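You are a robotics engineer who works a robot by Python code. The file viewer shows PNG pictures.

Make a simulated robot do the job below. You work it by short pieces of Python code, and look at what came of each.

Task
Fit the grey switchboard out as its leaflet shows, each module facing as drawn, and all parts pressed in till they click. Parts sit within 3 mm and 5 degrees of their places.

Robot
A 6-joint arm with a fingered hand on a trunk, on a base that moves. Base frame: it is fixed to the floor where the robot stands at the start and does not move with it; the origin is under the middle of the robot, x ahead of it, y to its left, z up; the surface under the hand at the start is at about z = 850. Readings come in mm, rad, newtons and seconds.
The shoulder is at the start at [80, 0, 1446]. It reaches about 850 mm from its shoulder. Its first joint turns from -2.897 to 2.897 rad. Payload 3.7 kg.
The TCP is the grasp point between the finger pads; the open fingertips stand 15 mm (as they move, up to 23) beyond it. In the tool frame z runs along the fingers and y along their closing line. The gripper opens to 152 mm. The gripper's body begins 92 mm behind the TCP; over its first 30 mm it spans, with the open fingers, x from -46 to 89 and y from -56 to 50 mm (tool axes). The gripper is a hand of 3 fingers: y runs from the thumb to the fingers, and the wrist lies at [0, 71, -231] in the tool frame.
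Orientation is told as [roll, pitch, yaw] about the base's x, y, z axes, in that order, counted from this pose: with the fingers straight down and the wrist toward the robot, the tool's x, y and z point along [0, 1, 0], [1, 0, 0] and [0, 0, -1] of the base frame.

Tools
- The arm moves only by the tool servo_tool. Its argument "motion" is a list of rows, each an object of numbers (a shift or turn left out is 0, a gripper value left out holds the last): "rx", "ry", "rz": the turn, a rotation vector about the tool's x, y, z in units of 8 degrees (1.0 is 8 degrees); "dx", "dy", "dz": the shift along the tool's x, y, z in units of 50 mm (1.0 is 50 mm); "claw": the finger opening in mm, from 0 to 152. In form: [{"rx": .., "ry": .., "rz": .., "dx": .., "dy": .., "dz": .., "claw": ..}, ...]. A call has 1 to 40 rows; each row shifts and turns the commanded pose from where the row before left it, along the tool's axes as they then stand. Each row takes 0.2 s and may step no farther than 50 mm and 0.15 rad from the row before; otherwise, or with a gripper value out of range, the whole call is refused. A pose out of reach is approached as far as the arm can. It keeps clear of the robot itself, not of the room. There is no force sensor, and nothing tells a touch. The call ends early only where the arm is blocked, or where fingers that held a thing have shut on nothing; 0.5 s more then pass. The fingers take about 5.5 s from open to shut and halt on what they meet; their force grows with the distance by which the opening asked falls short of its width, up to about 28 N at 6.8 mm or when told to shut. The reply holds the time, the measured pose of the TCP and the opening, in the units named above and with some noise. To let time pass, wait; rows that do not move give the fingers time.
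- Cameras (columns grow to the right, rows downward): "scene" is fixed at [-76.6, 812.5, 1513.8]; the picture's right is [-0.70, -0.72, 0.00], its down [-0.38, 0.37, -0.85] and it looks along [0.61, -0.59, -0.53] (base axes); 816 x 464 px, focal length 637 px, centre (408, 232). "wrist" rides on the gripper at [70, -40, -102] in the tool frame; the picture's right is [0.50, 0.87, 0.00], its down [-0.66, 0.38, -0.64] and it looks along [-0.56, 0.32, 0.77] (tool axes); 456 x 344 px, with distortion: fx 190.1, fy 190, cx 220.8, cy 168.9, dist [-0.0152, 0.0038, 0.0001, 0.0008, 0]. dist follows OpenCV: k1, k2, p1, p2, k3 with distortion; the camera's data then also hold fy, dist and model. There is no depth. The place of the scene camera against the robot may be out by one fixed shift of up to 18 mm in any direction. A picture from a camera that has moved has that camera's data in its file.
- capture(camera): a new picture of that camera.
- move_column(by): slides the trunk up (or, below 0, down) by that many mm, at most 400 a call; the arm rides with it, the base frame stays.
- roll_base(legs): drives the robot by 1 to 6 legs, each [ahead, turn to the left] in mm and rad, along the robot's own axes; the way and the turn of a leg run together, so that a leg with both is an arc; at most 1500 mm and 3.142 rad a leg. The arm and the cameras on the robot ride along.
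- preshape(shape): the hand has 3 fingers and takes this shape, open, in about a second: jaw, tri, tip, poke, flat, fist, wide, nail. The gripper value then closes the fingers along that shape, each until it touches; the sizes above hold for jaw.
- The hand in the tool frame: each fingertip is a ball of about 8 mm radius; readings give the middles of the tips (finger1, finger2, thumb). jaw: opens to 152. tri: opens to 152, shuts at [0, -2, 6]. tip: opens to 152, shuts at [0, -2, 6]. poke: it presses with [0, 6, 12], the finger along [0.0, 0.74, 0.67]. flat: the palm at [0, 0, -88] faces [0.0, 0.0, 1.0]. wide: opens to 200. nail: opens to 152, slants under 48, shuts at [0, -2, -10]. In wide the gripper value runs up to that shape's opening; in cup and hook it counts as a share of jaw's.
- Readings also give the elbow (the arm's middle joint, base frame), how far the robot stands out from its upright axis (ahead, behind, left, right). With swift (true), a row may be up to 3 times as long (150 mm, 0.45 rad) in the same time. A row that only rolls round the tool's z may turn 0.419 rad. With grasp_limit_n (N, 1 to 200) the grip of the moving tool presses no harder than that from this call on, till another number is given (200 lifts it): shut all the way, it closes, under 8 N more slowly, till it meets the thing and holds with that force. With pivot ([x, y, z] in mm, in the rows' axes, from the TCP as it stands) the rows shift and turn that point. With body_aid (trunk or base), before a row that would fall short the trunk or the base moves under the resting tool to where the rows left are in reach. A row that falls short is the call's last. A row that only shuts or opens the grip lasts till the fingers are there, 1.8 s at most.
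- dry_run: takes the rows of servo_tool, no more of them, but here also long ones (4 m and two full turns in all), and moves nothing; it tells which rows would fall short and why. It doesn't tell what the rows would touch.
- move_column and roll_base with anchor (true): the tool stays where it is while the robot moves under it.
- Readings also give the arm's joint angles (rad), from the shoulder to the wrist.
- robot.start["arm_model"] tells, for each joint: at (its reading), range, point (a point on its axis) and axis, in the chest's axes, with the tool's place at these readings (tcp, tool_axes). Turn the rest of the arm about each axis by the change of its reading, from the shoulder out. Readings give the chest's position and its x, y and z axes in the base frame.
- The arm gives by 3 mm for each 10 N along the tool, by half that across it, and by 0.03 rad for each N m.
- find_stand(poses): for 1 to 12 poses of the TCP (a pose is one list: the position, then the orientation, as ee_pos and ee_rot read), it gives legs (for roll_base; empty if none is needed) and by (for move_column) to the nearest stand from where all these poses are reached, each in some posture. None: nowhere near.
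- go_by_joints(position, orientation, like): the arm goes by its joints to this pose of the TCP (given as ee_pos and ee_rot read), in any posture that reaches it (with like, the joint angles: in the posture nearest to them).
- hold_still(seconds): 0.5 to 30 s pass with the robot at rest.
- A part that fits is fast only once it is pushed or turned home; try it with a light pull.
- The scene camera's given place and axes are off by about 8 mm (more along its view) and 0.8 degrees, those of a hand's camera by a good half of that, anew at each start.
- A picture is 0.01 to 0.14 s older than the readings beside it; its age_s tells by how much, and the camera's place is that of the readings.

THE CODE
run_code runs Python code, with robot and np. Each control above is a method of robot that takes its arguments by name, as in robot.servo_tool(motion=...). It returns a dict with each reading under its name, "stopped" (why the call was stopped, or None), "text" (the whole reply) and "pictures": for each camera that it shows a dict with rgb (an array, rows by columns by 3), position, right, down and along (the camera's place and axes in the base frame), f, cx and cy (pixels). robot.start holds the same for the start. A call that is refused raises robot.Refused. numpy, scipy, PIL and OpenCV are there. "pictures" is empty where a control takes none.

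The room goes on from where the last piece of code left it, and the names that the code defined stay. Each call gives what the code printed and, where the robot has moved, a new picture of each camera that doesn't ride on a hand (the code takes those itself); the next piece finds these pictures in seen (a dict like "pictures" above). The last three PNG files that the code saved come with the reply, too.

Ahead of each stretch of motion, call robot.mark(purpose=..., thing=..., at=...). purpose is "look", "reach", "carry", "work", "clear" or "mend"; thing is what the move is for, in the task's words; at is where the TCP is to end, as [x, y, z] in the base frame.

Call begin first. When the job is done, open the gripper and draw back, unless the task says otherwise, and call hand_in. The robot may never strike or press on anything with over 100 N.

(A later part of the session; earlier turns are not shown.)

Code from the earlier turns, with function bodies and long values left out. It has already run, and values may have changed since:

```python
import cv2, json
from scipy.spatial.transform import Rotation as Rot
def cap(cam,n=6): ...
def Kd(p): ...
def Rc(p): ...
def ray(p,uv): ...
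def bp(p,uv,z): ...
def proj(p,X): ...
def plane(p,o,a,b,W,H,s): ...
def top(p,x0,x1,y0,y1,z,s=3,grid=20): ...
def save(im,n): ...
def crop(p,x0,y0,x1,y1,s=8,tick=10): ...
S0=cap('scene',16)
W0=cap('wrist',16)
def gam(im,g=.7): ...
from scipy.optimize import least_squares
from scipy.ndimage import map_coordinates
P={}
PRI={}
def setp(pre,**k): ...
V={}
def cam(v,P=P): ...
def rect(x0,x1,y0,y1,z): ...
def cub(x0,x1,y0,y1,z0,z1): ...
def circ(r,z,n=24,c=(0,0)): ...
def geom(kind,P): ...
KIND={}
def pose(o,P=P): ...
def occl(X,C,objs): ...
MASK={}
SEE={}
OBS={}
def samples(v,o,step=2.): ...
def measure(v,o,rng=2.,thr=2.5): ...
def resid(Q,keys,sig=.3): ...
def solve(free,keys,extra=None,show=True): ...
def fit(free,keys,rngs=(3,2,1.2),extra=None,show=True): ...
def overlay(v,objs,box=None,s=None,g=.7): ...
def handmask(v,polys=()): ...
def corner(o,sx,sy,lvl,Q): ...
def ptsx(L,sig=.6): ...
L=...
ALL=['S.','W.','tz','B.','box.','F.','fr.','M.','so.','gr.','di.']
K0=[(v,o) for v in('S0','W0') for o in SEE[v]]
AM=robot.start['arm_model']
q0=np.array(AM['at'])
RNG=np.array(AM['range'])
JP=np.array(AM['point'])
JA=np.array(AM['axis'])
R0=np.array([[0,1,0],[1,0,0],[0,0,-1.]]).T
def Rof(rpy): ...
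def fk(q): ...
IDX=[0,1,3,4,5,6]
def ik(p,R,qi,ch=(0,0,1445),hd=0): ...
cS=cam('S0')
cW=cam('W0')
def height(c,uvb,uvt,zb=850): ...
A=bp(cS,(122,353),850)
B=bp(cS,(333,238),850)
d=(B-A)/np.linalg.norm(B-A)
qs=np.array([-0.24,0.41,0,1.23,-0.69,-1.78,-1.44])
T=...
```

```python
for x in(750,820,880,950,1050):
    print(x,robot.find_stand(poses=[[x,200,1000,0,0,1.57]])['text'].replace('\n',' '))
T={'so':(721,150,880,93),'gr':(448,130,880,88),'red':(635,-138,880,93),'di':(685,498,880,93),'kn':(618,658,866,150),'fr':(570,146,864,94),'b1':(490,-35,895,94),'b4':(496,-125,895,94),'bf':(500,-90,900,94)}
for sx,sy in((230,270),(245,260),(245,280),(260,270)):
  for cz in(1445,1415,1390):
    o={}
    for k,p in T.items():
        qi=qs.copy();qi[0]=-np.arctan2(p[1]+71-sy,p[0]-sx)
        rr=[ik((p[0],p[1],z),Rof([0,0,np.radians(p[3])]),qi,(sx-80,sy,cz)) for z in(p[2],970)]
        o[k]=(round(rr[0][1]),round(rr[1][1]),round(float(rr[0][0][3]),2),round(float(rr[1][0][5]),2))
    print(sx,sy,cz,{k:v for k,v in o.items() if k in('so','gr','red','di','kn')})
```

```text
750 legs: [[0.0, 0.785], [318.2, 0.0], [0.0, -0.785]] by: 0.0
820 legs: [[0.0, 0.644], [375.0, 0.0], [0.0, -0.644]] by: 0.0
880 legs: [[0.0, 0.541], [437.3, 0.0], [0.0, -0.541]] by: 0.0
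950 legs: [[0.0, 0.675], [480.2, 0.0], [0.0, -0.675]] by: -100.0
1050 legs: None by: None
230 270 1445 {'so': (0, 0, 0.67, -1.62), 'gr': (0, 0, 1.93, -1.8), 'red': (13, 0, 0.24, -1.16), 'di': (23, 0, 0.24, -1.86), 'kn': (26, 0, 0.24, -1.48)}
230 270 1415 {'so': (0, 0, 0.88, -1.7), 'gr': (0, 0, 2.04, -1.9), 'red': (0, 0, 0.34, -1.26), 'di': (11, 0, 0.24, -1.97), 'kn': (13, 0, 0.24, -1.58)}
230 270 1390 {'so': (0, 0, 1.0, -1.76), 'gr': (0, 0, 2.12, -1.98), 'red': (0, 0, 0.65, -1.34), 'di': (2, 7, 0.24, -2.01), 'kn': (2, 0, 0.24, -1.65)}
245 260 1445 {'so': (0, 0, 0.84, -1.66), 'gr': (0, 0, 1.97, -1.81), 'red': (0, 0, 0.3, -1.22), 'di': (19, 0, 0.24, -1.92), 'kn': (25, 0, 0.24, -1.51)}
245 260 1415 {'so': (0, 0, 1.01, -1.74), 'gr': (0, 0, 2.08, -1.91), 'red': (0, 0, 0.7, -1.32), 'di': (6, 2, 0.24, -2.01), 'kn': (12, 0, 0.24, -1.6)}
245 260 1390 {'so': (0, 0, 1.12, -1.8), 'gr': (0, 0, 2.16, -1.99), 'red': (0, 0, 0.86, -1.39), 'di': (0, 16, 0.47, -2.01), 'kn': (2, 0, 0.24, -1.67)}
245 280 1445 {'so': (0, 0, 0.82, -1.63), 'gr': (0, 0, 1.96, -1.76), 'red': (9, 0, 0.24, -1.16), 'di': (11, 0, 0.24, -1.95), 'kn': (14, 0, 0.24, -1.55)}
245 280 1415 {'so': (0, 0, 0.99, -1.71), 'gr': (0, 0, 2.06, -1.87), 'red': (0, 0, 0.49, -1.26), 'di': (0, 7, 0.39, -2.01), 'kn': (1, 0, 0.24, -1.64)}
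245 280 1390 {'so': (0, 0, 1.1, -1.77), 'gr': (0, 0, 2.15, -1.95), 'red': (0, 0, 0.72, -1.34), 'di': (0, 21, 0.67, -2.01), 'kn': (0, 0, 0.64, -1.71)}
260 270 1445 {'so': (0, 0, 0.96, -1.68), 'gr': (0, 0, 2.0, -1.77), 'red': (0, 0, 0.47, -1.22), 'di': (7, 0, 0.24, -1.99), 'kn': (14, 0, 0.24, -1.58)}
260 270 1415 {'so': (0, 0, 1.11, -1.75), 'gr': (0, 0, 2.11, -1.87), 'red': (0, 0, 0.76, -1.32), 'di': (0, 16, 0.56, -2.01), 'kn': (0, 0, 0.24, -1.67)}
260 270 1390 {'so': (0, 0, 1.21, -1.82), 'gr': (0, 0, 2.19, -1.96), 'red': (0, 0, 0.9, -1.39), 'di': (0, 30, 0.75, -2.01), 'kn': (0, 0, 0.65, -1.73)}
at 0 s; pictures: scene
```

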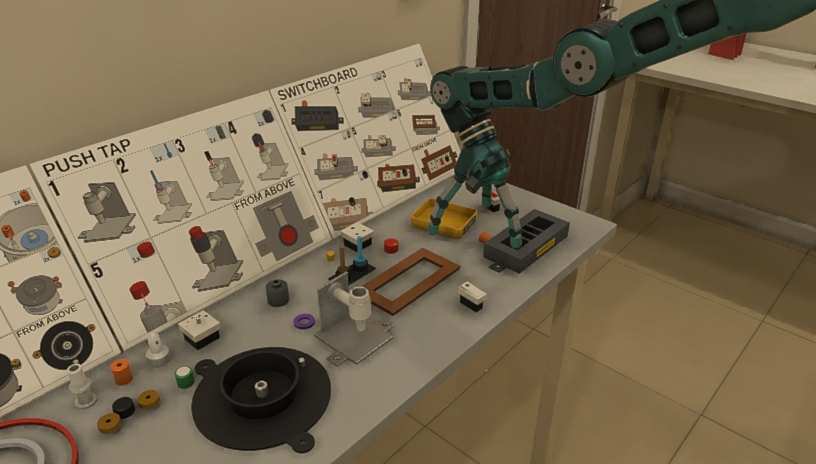

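```python
for z in(300,600,850,1100,1400): print(z,[(x,proj(cS,[x,0,z]).round().tolist()) for x in(0,40,80,120,160,240)])
LAST=dict(robot.start)
CMD={'p':np.array([537.3,26.,923.]),'R':Rof([0,0,0])}
def rows_for(wps,step=40.,rstep=.13,claw=None,start=None,ease=True,rad=25.):
    # wps: list of (pos, R or None); corners are rounded, the turn runs along the way
    p=(start or CMD)['p'].copy();R=(start or CMD)['R'].copy(); Ps=[p];Rs=[R]
    for w in wps: Ps.append(np.array(w[0],float));Rs.append(w[1] if w[1] is not None else Rs[-1])
    X=[np.r_[Ps[0],0,0,0]]+[np.r_[a,Rot.from_matrix(b@R.T).as_rotvec()*step/rstep] for a,b in zip(Ps[1:],Rs[1:])]
    nrm=lambda d:max(np.linalg.norm(d[:3]),np.linalg.norm(d[3:]))
    D=[X[0]]
    for i in range(1,len(X)-1):
        a=X[i]+(X[i-1]-X[i])*min(.45,rad/max(nrm(X[i-1]-X[i]),1e-6));b=X[i]+(X[i+1]-X[i])*min(.45,rad/max(nrm(X[i+1]-X[i]),1e-6))
        D+=[(1-t)**2*a+2*t*(1-t)*X[i]+t*t*b for t in np.linspace(0,1,9)]
    D.append(X[-1]);D=np.array(D);s=np.r_[0,np.cumsum([nrm(d) for d in np.diff(D,axis=0)])]
    n=max(1,int(np.ceil(s[-1]/step-1e-6)));w=np.ones(n)
    if ease and n>=2: w=np.r_[.5,np.ones(n-1),.5]
    ss=np.cumsum(w)/w.sum()*s[-1];rows=[];R_=R.copy()
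    for t in ss:
        x=np.array([np.interp(t,s,D[:,j]) for j in range(6)]);Rn=Rot.from_rotvec(x[3:]*rstep/step).as_matrix()@R
        d=R_.T@(x[:3]-p)/50;r=Rot.from_matrix(R_.T@Rn).as_rotvec()/np.radians(8)
        row=dict(zip(('dx','dy','dz','rx','ry','rz'),map(float,np.r_[d,r])))
        if claw is not None: row['claw']=float(claw)
        rows.append(row);p=x[:3];R_=Rn
    return rows,{'p':p,'R':R_}
Y=lambda a:Rof([0,0,a])
rows,_=rows_for([((520,40,975),Y(np.pi/2+.055))],claw=90)
print(len(rows));print(robot.dry_run(motion=rows)['text'])
```

```text
300 [(0, [690.0, 617.0]), (40, [670.0, 601.0]), (80, [650.0, 586.0]), (120, [631.0, 571.0]), (160, [612.0, 557.0]), (240, [578.0, 530.0])]
600 [(0, [735.0, 517.0]), (40, [711.0, 501.0]), (80, [687.0, 485.0]), (120, [664.0, 471.0]), (160, [642.0, 457.0]), (240, [602.0, 431.0])]
850 [(0, [785.0, 405.0]), (40, [755.0, 390.0]), (80, [727.0, 376.0]), (120, [700.0, 362.0]), (160, [675.0, 349.0]), (240, [627.0, 324.0])]
1100 [(0, [853.0, 255.0]), (40, [816.0, 242.0]), (80, [781.0, 229.0]), (120, [748.0, 217.0]), (160, [717.0, 206.0]), (240, [660.0, 186.0])]
1400 [(0, [974.0, -15.0]), (40, [922.0, -21.0]), (80, [875.0, -27.0]), (120, [831.0, -32.0]), (160, [790.0, -37.0]), (240, [716.0, -45.0])]
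14
would fall short: row 2, 3, 4, 5, 6, 7, 8, 9, 10, 12 (row 2: joint 5 at its end (1 is at the shoulder); short by 4.0 mm and 0.07 rad; another posture of the arm reaches the last pose; with body_aid the robot looks for a place from which the rows are in reach)
fingertips at the last pose, as now bent (base frame): [[445.0, 78.0, 969.0], [591.0, 86.0, 969.0], [525.0, -44.0, 969.0]]
at 0 s; pictures: scene
```

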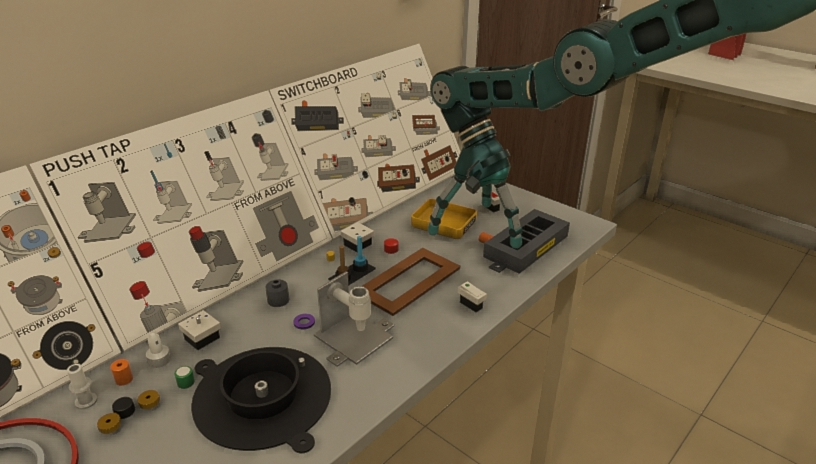

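```python
def sim(rows,q=None,ch=None,hd=None,start=None):
    q=np.array(LAST['joint angles']) if q is None else q
    ch=np.array(LAST['chest position']) if ch is None else ch; hd=LAST['robot x, y, heading'][2] if hd is None else hd
    p=(start or CMD)['p'].copy();R=(start or CMD)['R'].copy();out=[]
    for r in rows:
        p=p+R@np.array([r.get(k,0) for k in('dx','dy','dz')])*50;R=R@Rot.from_rotvec(np.radians(8)*np.array([r.get(k,0) for k in('rx','ry','rz')])).as_matrix()
        q,e=ik(p,R,q,ch,hd);out.append((round(e),round(float(q[3]),2),round(float(q[5]),2)))
    return out,q
rows,end=rows_for([((533,32,921),Y(.8)),((548,48,962),Y(np.pi/2+.055))],claw=90)
o,q=sim(rows);print(o);print(robot.dry_run(motion=rows)['text'])
h=np.arctan2(278,270);dist=np.hypot(278,270)-80;print(h,dist)
for a,d in((h/2,0),(h,0),(h,80),(h,160),(h,240),(h,dist)):
    q,e=ik(end['p'],end['R'],q,(d*np.cos(a),d*np.sin(a),1445),a);print(q.round(2),round(e))
```

```text
[(1, 0.42, -2.01), (2, 0.43, -2.01), (2, 0.46, -2.01), (3, 0.49, -2.01), (4, 0.55, -2.01), (4, 0.63, -2.01), (3, 0.72, -2.01), (2, 0.81, -2.01), (0, 0.9, -2.0), (0, 0.97, -1.98), (0, 1.03, -1.95), (0, 1.1, -1.91), (0, 1.16, -1.87), (0, 1.19, -1.84)]
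every row is in reach
fingertips at the last pose, as now bent (base frame): [[473.0, 86.0, 956.0], [619.0, 94.0, 956.0], [553.0, -36.0, 956.0]]
0.7999956666085085 307.5358047974406
[ 0.22  0.57  0.    1.19 -0.71 -1.8  -1.6 ] 0
[ 0.68  0.63  0.    1.09 -0.71 -1.73 -1.61] 0
[ 0.79  0.42  0.    1.45 -0.71 -1.77 -1.8 ] 0
[ 0.94  0.27  0.    1.69 -0.7  -1.75 -1.97] 0
[ 1.13  0.16  0.    1.85 -0.64 -1.68 -2.14] 0
[ 1.33  0.09  0.    1.93 -0.57 -1.59 -2.29] 0
at 0 s; pictures: scene
```

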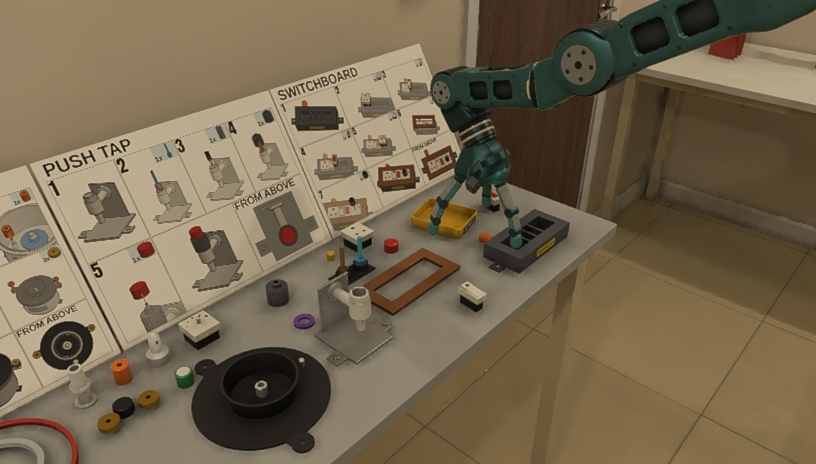

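```python
RD={}
def show(r):
    global LAST; LAST=r
    print({k:r.get(k) for k in('stopped','time_s','ee_pos','ee_rot','width','fingertips','joint angles','robot x, y, heading','chest position')})
    ex=[l for l in r['text'].split('\n') if l.split(':')[0] not in r]
    if ex: print('TEXT',ex)
def go(wps,claw=None,step=40.,rstep=.13,rad=25.,ease=True,pre=(),post=(),**k):
    rows,end=rows_for(wps,step,rstep,claw,ease=ease,rad=rad)
    r=robot.servo_tool(motion=list(pre)+rows+list(post),**k); CMD.update(end); show(r); print('cmd',CMD['p'].round(1)); return r
def snap(n,scene=True):
    V['W%s'%n]=cap('wrist',10); handmask('W%s'%n); RD[n]=(LAST,CMD['p'].copy(),CMD['R'].copy())
    if scene: V['S%s'%n]=cap('scene',10);handmask('S%s'%n)
    p=V['W%s'%n]; print('cam',p['position'],p['right'],p['along'])
    save(gam(crop(p,0,0,456,344,3,20),.8),'w.png')
RD[0]=(robot.start,CMD['p'].copy(),CMD['R'].copy())
robot.mark(purpose='reach',thing='socket module',at=[548,48,962])
go([((533,32,921),Y(.8)),((548,48,962),Y(np.pi/2+.055))],claw=90)
snap(1)
```

```text
{'stopped': None, 'time_s': 1.6, 'ee_pos': [535.7, 30.5, 920.9], 'ee_rot': [-0.002, 0.003, 0.502], 'width': 80.8, 'fingertips': [[37.4, 21.2, 5.3], [-38.0, 21.9, 5.0], [-0.2, -52.7, 5.7]], 'joint angles': [-0.126, 0.82, 0.0, 0.545, -0.269, -2.016, -0.41], 'robot x, y, heading': [-0.8, -2.4, 0.001], 'chest position': [0.7, -0.0, 1444.6]}
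cmd [548.  48. 962.]
cam [ 466.22   74.2  1022.2 ] [ 0.51757  0.85561 -0.0051 ] [ 0.54959 -0.33706 -0.76451]
at 2 s; pictures: scene, w.png
```

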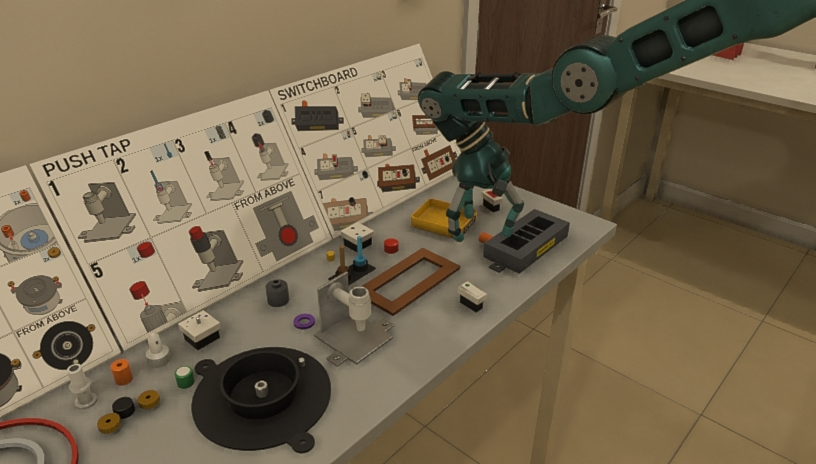

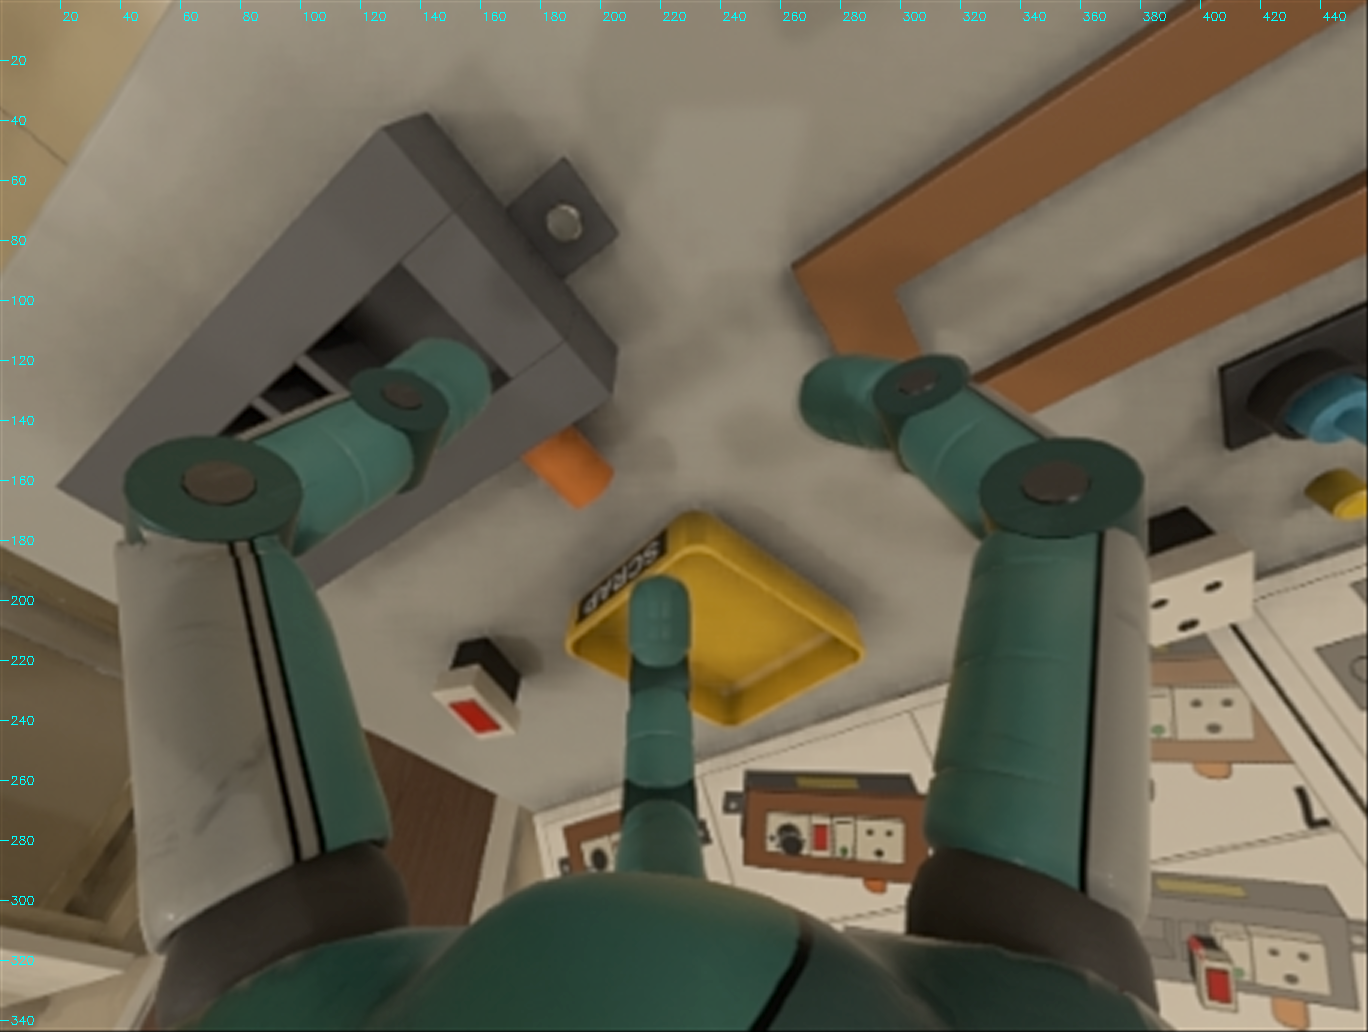

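```python
print(LAST['text'])
KIND['re']='m1';setp('re',x=635,y=-125,w=.06)
L2=[('W1','re',-1,1,'b',(163,212)),('W1','re',-1,-1,'b',(152,214)),('W1','re',1,1,'b',(174,226)),('W1','re',-1,-1,'t',(144.5,230.5)),('W1','re',1,1,'t',(170.5,244.5))]
solve(['re.'],[],ptsx(L2))
save(gam(crop(V['W1'],135,200,185,255,14)),'a.png')
# leaflet rectified
bd=(B-A)/np.linalg.norm(B-A);up=np.array([918.7,188.3,1113])-B;up/=np.linalg.norm(up)
def leaf(v,y0=0,y1=440,h0=0,h1=300,s=3): return gam(plane(cam(v),B+bd*y0+up*h1,bd,-up,y1-y0,h1-h0,s),.9)
save(leaf('W1'),'b.png');save(leaf('S0'),'c.png')
```

```text
time_s: 1.6
ee_pos: [535.7, 30.5, 920.9]
ee_rot: [-0.002, 0.003, 0.502]
width: 80.8
shape: jaw
fingertips: [[37.4, 21.2, 5.3], [-38.0, 21.9, 5.0], [-0.2, -52.7, 5.7]]
joint angles: [-0.126, 0.82, 0.0, 0.545, -0.269, -2.016, -0.41]
elbow: [351.7, 34.3, 1239.3]
out of reach, approached as far as the arm can: row 5 (row 5: joint 5 at its end (1 is at the shoulder); short by 3.0 mm and 0.07 rad)
joints allow a turn about the tool's z of: [3.316, -2.443]
trunk travel left (down, up): [-806.0, 34.0]
robot x, y, heading: [-0.8, -2.4, 0.001]
stands out: [654.0, 268.0, 304.0, 304.0]
chest position: [0.7, -0.0, 1444.6]
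chest axes: [[1.0, 0.0, -0.0001], [0.0, 1.0, 0.0], [0.0001, 0.0, 1.0]]
re.x=636.49(0.57) re.y=-135.05(0.61) re.w=-0.3110(0.0237)
{}
at 2 s; pictures: a.png, b.png, c.png
```

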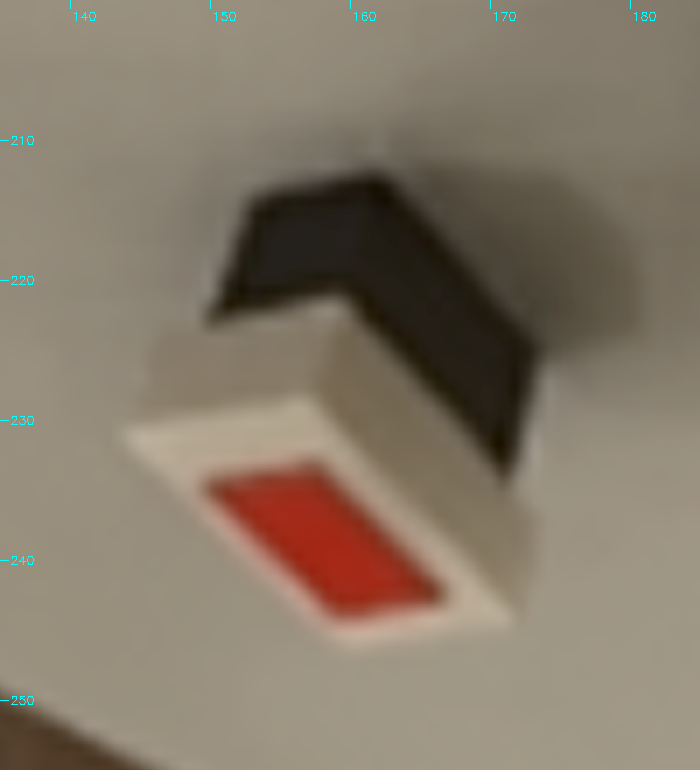

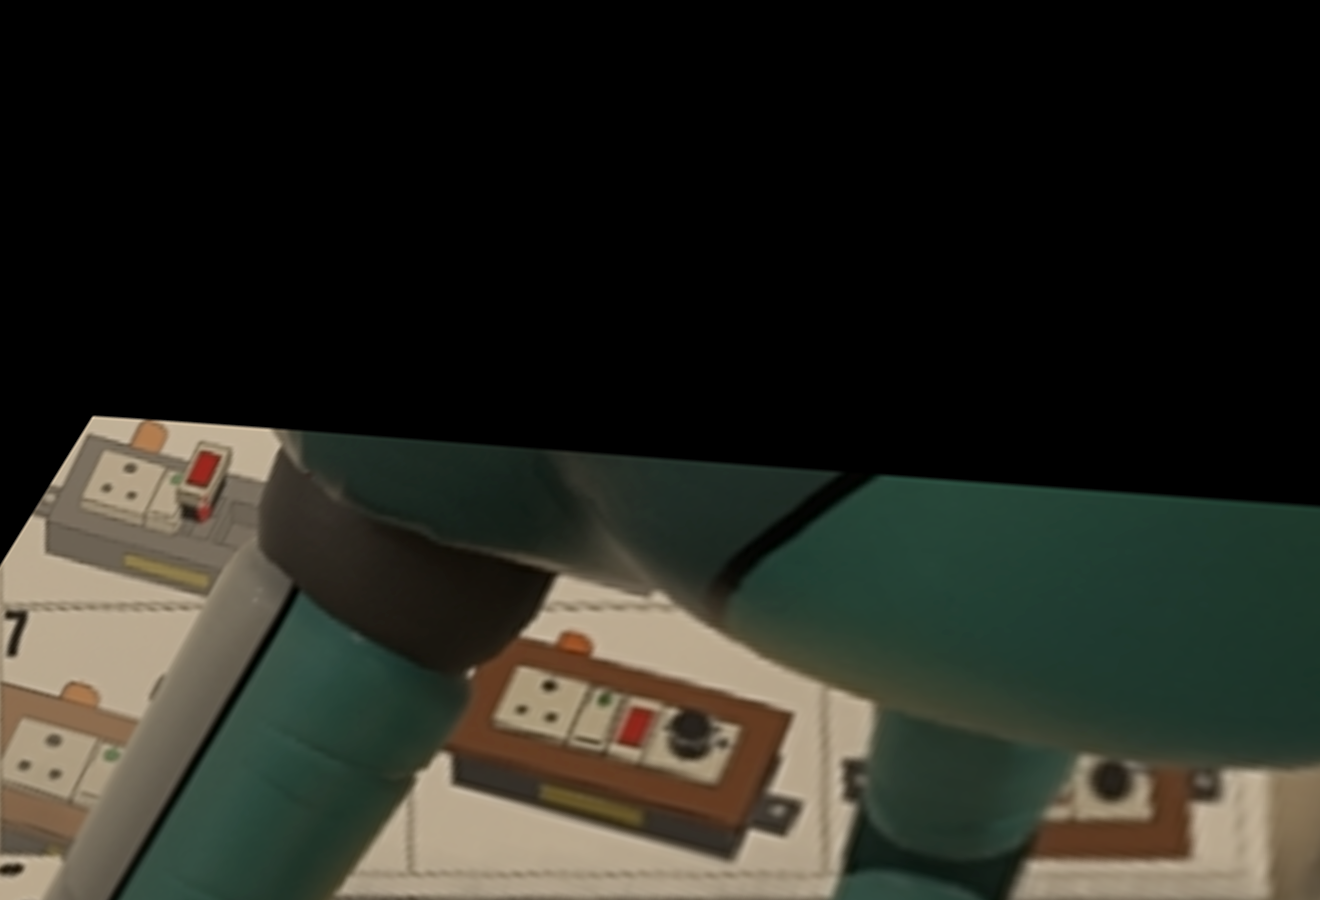

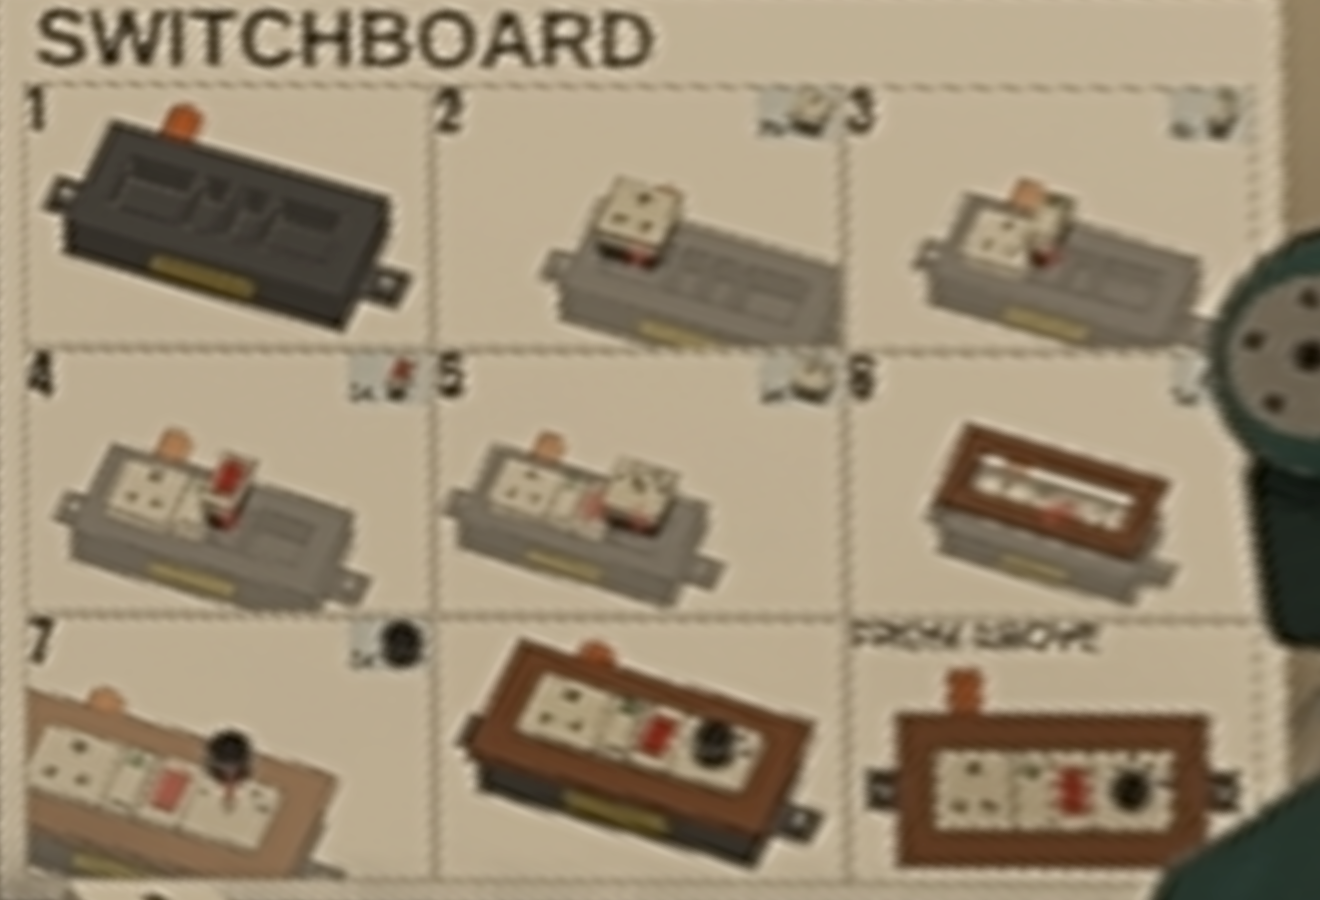

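```python
# nominal camera mount from the first picture
RM=Rof([0,0,0]).T@Rc(W0).T; TM=np.array([70,-40.4,-102.4])
def toolpose(v):
    p=V[v];R=Rc(p).T@RM.T; return p['position']-R@TM,R
def rpy(R): return Rot.from_matrix(R@R0.T).as_euler('xyz')
for v in('W0','W1'): a,b=toolpose(v);print(a.round(2),rpy(b).round(4))
CMD['p']=np.array([535.6,30.5,920.7]);CMD['R']=Rof([-.002,.004,.502])
wp=[((540,36,926),Rof([0,-.09,.85])),((548,48,962),Y(np.pi/2+.055))]
rows,end=rows_for(wp);o,q=sim(rows);print(o)
if min(x[2] for x in o[1:])>-2.0:
    go(wp,claw=90); snap(2); a,b=toolpose('W2');print(a.round(2),rpy(b).round(4))
```

```text
[537.6  26.2 923.5] [0. 0. 0.]
[535.34  31.83 920.  ] [-0.0045  0.003   0.5037]
[(4, 0.57, -2.01), (6, 0.69, -2.01), (5, 0.83, -2.01), (2, 0.93, -2.01), (0, 0.98, -2.0), (0, 1.02, -1.97), (0, 1.07, -1.94), (0, 1.11, -1.9), (0, 1.16, -1.86), (0, 1.19, -1.84)]
at 2 s; pictures: none, as the robot has not moved
```

```python
for wp in([((555,38,922),Y(.85)),((575,55,958),Y(np.pi/2+.055))],[((562,38,928),Y(.85)),((585,55,960),Y(np.pi/2+.055))],[((590,55,955),Y(np.pi/2+.055))],[((550,34,918),Y(.85)),((570,55,958),Y(np.pi/2+.055))]):
    rows,end=rows_for(wp);o,q=sim(rows);print(o)
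    print([ (ik(end['p'],end['R'],q+np.array([a,0,0,0,0,0,0]),(0,0,1445),a)[0][3].round(2)) for a in(.4,.8)])
```

```text
[(0, 0.55, -2.0), (0, 0.49, -1.94), (0, 0.45, -1.89), (0, 0.53, -1.88), (0, 0.63, -1.88), (0, 0.71, -1.87), (0, 0.79, -1.85), (0, 0.87, -1.82), (0, 0.94, -1.78), (0, 0.97, -1.76)]
[np.float64(0.97), np.float64(0.84)]
[(0, 0.53, -2.0), (0, 0.44, -1.92), (0, 0.34, -1.84), (0, 0.42, -1.84), (0, 0.54, -1.85), (0, 0.63, -1.84), (0, 0.72, -1.82), (0, 0.79, -1.79), (0, 0.86, -1.75), (0, 0.89, -1.73)]
[np.float64(0.89), np.float64(0.75)]
[(1, 0.54, -2.01), (0, 0.57, -1.99), (0, 0.58, -1.96), (0, 0.6, -1.93), (0, 0.64, -1.9), (0, 0.67, -1.86), (0, 0.71, -1.82), (0, 0.76, -1.77), (0, 0.8, -1.72), (0, 0.82, -1.69)]
[np.float64(0.82), np.float64(0.65)]
[(0, 0.55, -2.01), (0, 0.53, -1.96), (0, 0.52, -1.91), (0, 0.59, -1.9), (0, 0.68, -1.9), (0, 0.76, -1.89), (0, 0.84, -1.86), (0, 0.91, -1.83), (0, 0.98, -1.8), (0, 1.01, -1.78)]
[np.float64(1.01), np.float64(0.89)]
at 2 s; pictures: none, as the robot has not moved
```

```python
robot.mark(purpose='reach',thing='socket module',at=[585,55,960])
go([((556,38,924),Y(.85)),((585,55,960),Y(np.pi/2+.055))],claw=90); snap(2); a,b=toolpose('W2');print(a.round(2),rpy(b).round(4))
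```

```text
{'stopped': None, 'time_s': 4.1, 'ee_pos': [584.9, 53.2, 959.1], 'ee_rot': [0.001, -0.001, 1.62], 'width': 89.0, 'fingertips': [[46.6, 26.3, 5.9], [-46.0, 25.6, 6.2], [0.3, -53.6, 6.2]], 'joint angles': [-0.244, 0.733, 0.0, 0.876, -0.693, -1.724, -1.447], 'robot x, y, heading': [-0.8, -2.4, 0.001], 'chest position': [0.6, -0.0, 1444.6]}
cmd [585.  55. 960.]
cam [ 517.3   11.  1061.8] [-5.434e-01  8.395e-01  7.000e-04] [ 0.5396  0.3501 -0.7657]
[585.12  55.06 959.44] [ 0.0000e+00 -1.1000e-03  1.6222e+00]
at 4 s; pictures: scene, w.png
```

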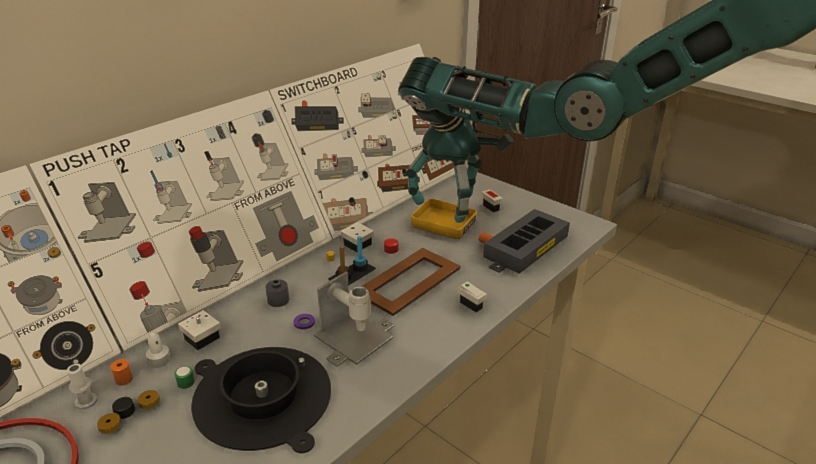

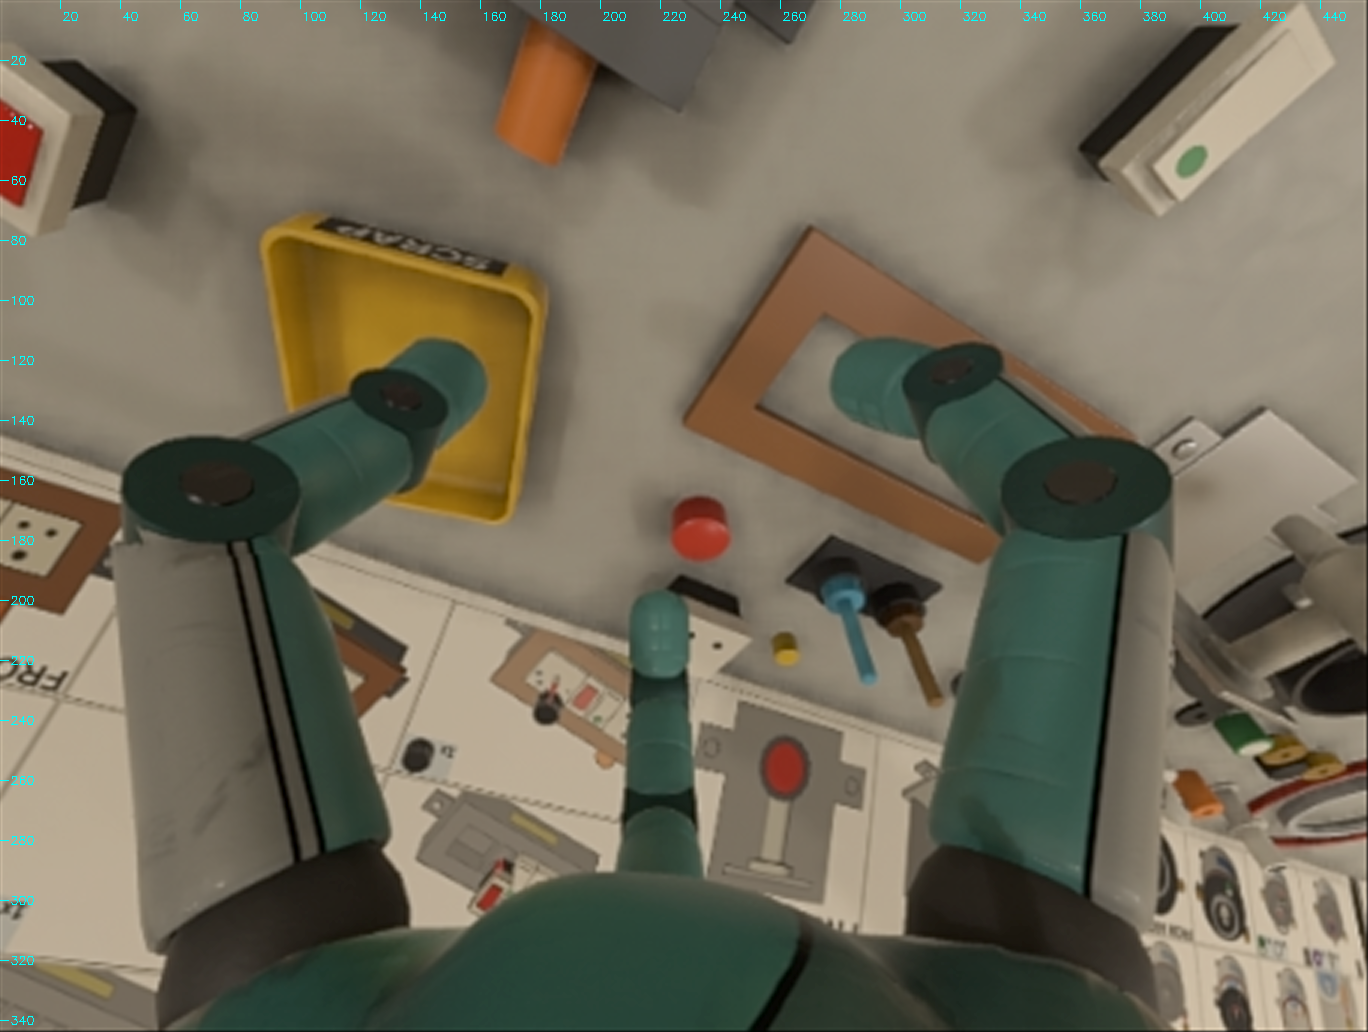

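```python
robot.mark(purpose='reach',thing='socket module',at=[585,55,960])
r=robot.roll_base(legs=[[0,0.80],[308,0]],anchor=True);show(r);print(r['text'])
snap(3); a,b=toolpose('W3');print(a.round(2),rpy(b).round(4))
```

```text
{'stopped': None, 'time_s': 17.4, 'ee_pos': [585.4, 53.3, 959.4], 'ee_rot': [-0.001, -0.004, 1.62], 'width': 89.0, 'fingertips': [[46.6, 26.3, 5.9], [-46.0, 25.6, 6.2], [0.3, -53.6, 6.2]], 'joint angles': [1.271, 0.187, 0.0, 1.799, -0.59, -1.593, -2.222], 'robot x, y, heading': [216.1, 227.2, 0.805], 'chest position': [213.4, 222.1, 1444.5]}
time_s: 17.4
ee_pos: [585.4, 53.3, 959.4]
ee_rot: [-0.001, -0.004, 1.62]
width: 89.0
shape: jaw
fingertips: [[46.6, 26.3, 5.9], [-46.0, 25.6, 6.2], [0.3, -53.6, 6.2]]
joint angles: [1.271, 0.187, 0.0, 1.799, -0.59, -1.593, -2.222]
elbow: [355.2, 237.1, 1119.0]
trunk travel left (down, up): [-806.0, 34.0]
robot x, y, heading: [216.1, 227.2, 0.805]
stands out: [268.0, 268.0, 304.0, 454.0]
chest position: [213.4, 222.1, 1444.5]
chest axes: [[0.6929, 0.7211, 0.0006], [-0.7211, 0.6929, 0.0001], [-0.0003, -0.0005, 1.0]]
cam [ 518.5    8.3 1061.5] [-0.544   0.8391  0.0039] [ 0.5404  0.3539 -0.7634]
[586.43  52.87 959.43] [-1.5000e-03 -5.6000e-03  1.6229e+00]
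at 17 s; pictures: scene, w.png
```

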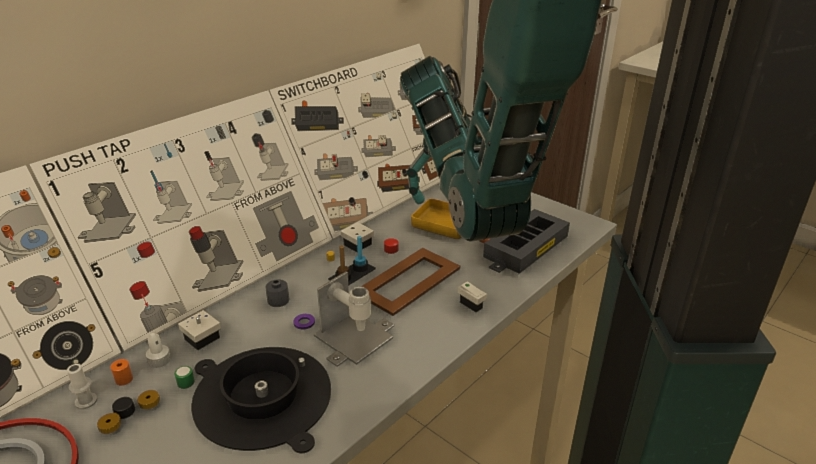

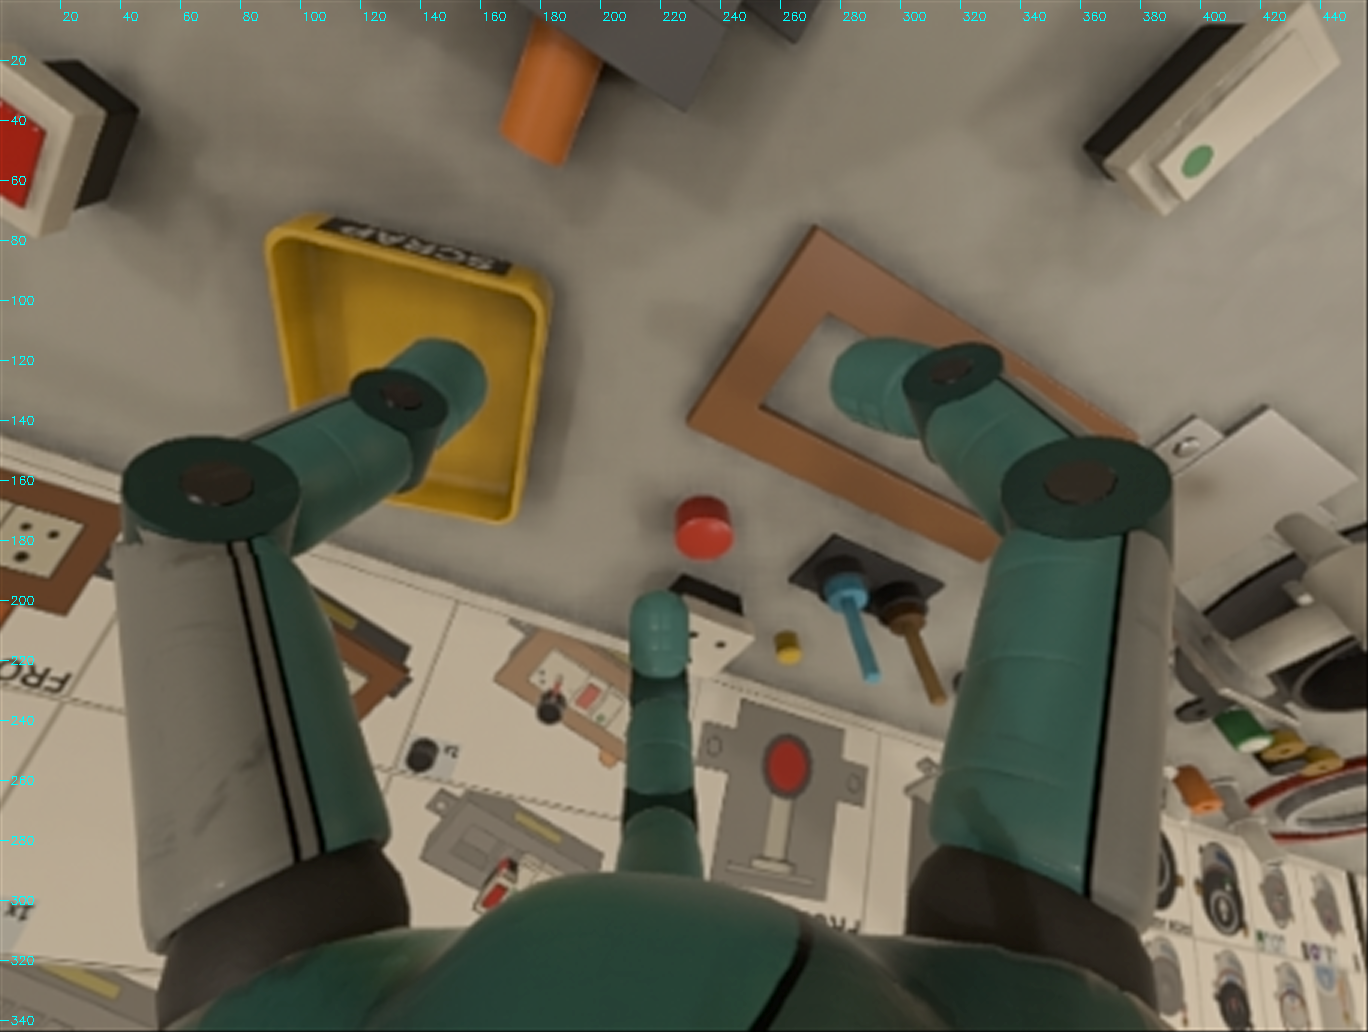

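```python
HP=[[(36,178),(98,182),(132,282),(140,344),(42,344)],[(325,178),(394,178),(388,344),(300,344)]]
def addview(v,objs,polys=HP,st=.25,sr=.0008):
    SEE[v]=list(objs)
    if v[0]=='W':
        handmask(v,polys)
        for a in('tx','ty','tz','rx','ry','rz'): P[v+'.'+a]=0.;PRI[v+'.'+a]=(0,st if a[0]=='t' else sr)
addview('W0',['box','fr','so']);addview('W1',['box','fr','so','re']);addview('W2',['box','fr','so','re','gr']);addview('W3',['box','fr','so','re','gr']);addview('S2',['box','fr','so','re','gr','di'])
handmask('S2',[[(346,285),(369,285),(371,320),(346,320)]])
solve(['re.'],[],ptsx(L2))
VS=['W0','W1','W2','W3','S2'];keys=lambda VS:[(v,o) for v in VS for o in SEE[v]]
ALL=['S.','W.','tz','B.','box.','F.','fr.','M.','so.','gr.','di.','re.']
fit(ALL,keys(['W0','W1','S2']),(3,2,1.2),show=False)
fit(ALL,keys(VS),(5,4,3,2),show=False)
fit(ALL+['W0.','W1.','W2.','W3.'],keys(VS),(1.5,1.2))
save(overlay('W2',SEE['W2'],(0,0,456,240),3.3),'a.png');save(overlay('W1',SEE['W1'],(0,0,456,260),3.3),'b.png')
```

```text
re.x=636.49(0.57) re.y=-135.05(0.61) re.w=-0.3118(0.0237)
{}
S.tx=2.46(5.47) S.ty=0.23(1.76) S.tz=5.93(6.60) S.rx=0.0029(0.0011) S.ry=0.0039(0.0048) S.rz=-0.0019(0.0030) W.tx=1.03(0.47) W.ty=-2.91(0.99) W.tz=-5.36(1.42) W.rx=-0.0023(0.0008) W.ry=-0.0020(0.0037) W.rz=0.0065(0.0043) tz=849.67(1.41) B.a=79.63(0.48) B.b=169.40(1.03) B.h=31.06(0.24) B.sa=38.59(0.25) B.u=22.46(0.14) B.g=4.07(0.13) box.x=489.43(0.84) box.y=-64.25(0.89) box.w=0.0638(0.0056) F.a=89.65(0.52) F.b=177.27(1.07) F.ia=46.06(0.28) F.ib=138.34(0.91) F.h=6.48(0.12) fr.x=566.21(0.65) fr.y=174.01(0.66) fr.w=0.0718(0.0056) M.fa=44.44(0.25) M.fb2=44.34(0.36) M.fb1=21.53(0.15) M.ba=36.87(0.26) M.bb2=39.23(0.38) M.bb1=17.00(0.17) M.h0=19.35(0.15) M.h1=30.74(0.19) so.x=716.81(1.12) so.y=160.96(1.13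) so.w=0.0383(0.0089) gr.x=445.53(0.75) gr.y=146.63(0.74) gr.w=-0.0358(0.0063) di.x=681.59(2.59) di.y=507.43(2.63) di.w=0.0576(0.0113) re.x=630.85(1.23) re.y=-131.80(1.25) re.w=-0.2418(0.0063) W0.tx=-0.04(0.22) W0.ty=-0.74(0.20) W0.tz=0.04(0.20) W0.rx=0.0005(0.0007) W0.ry=0.0002(0.0007) W0.rz=-0.0015(0.0006) W1.tx=-0.11(0.19) W1.ty=0.60(0.20) W1.tz=0.40(0.17) W1.rx=-0.0005(0.0007) W1.ry=-0.0003(0.0006) W1.rz=0.0010(0.0005) W2.tx=-0.14(0.20) W2.ty=0.17(0.19) W2.tz=-0.23(0.17) W2.rx=-0.0001(0.0006) W2.ry=-0.0002(0.0006) W2.rz=-0.0004(0.0005) W3.tx=0.29(0.20) W3.ty=-0.04(0.18) W3.tz=-0.23(0.17) W3.rx=-0.0000(0.0006) W3.ry=0.0003(0.0006) W3.rz=0.0010(0.0005)
{('W0', 'box'): (351, 0.1), ('W0', 'fr'): (92, 0.22), ('W0', 'so'): (30, 0.14), ('W1', 'box'): (246, 0.08), ('W1', 'fr'): (151, 0.09), ('W1', 'so'): (50, 0.15), ('W1', 're'): (69, 0.18), ('W2', 'box'): (17, 0.14), ('W2', 'fr'): (171, 0.07), ('W2', 'so'): (42, 0.13), ('W2', 're'): (121, 0.11), ('W2', 'gr'): (173, 0.1), ('W3', 'box'): (13, 0.09), ('W3', 'fr'): (169, 0.07), ('W3', 'so'): (47, 0.15), ('W3', 're'): (120, 0.1), ('W3', 'gr'): (177, 0.1), ('S2', 'box'): (192, 0.1), ('S2', 'fr'): (269, 0.11), ('S2', 'so'): (51, 0.15), ('S2', 're'): (36, 0.23), ('S2', 'gr'): (59, 0.14), ('S2', 'di'): (97, 0.12)}
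at 17 s; pictures: a.png, b.png
```

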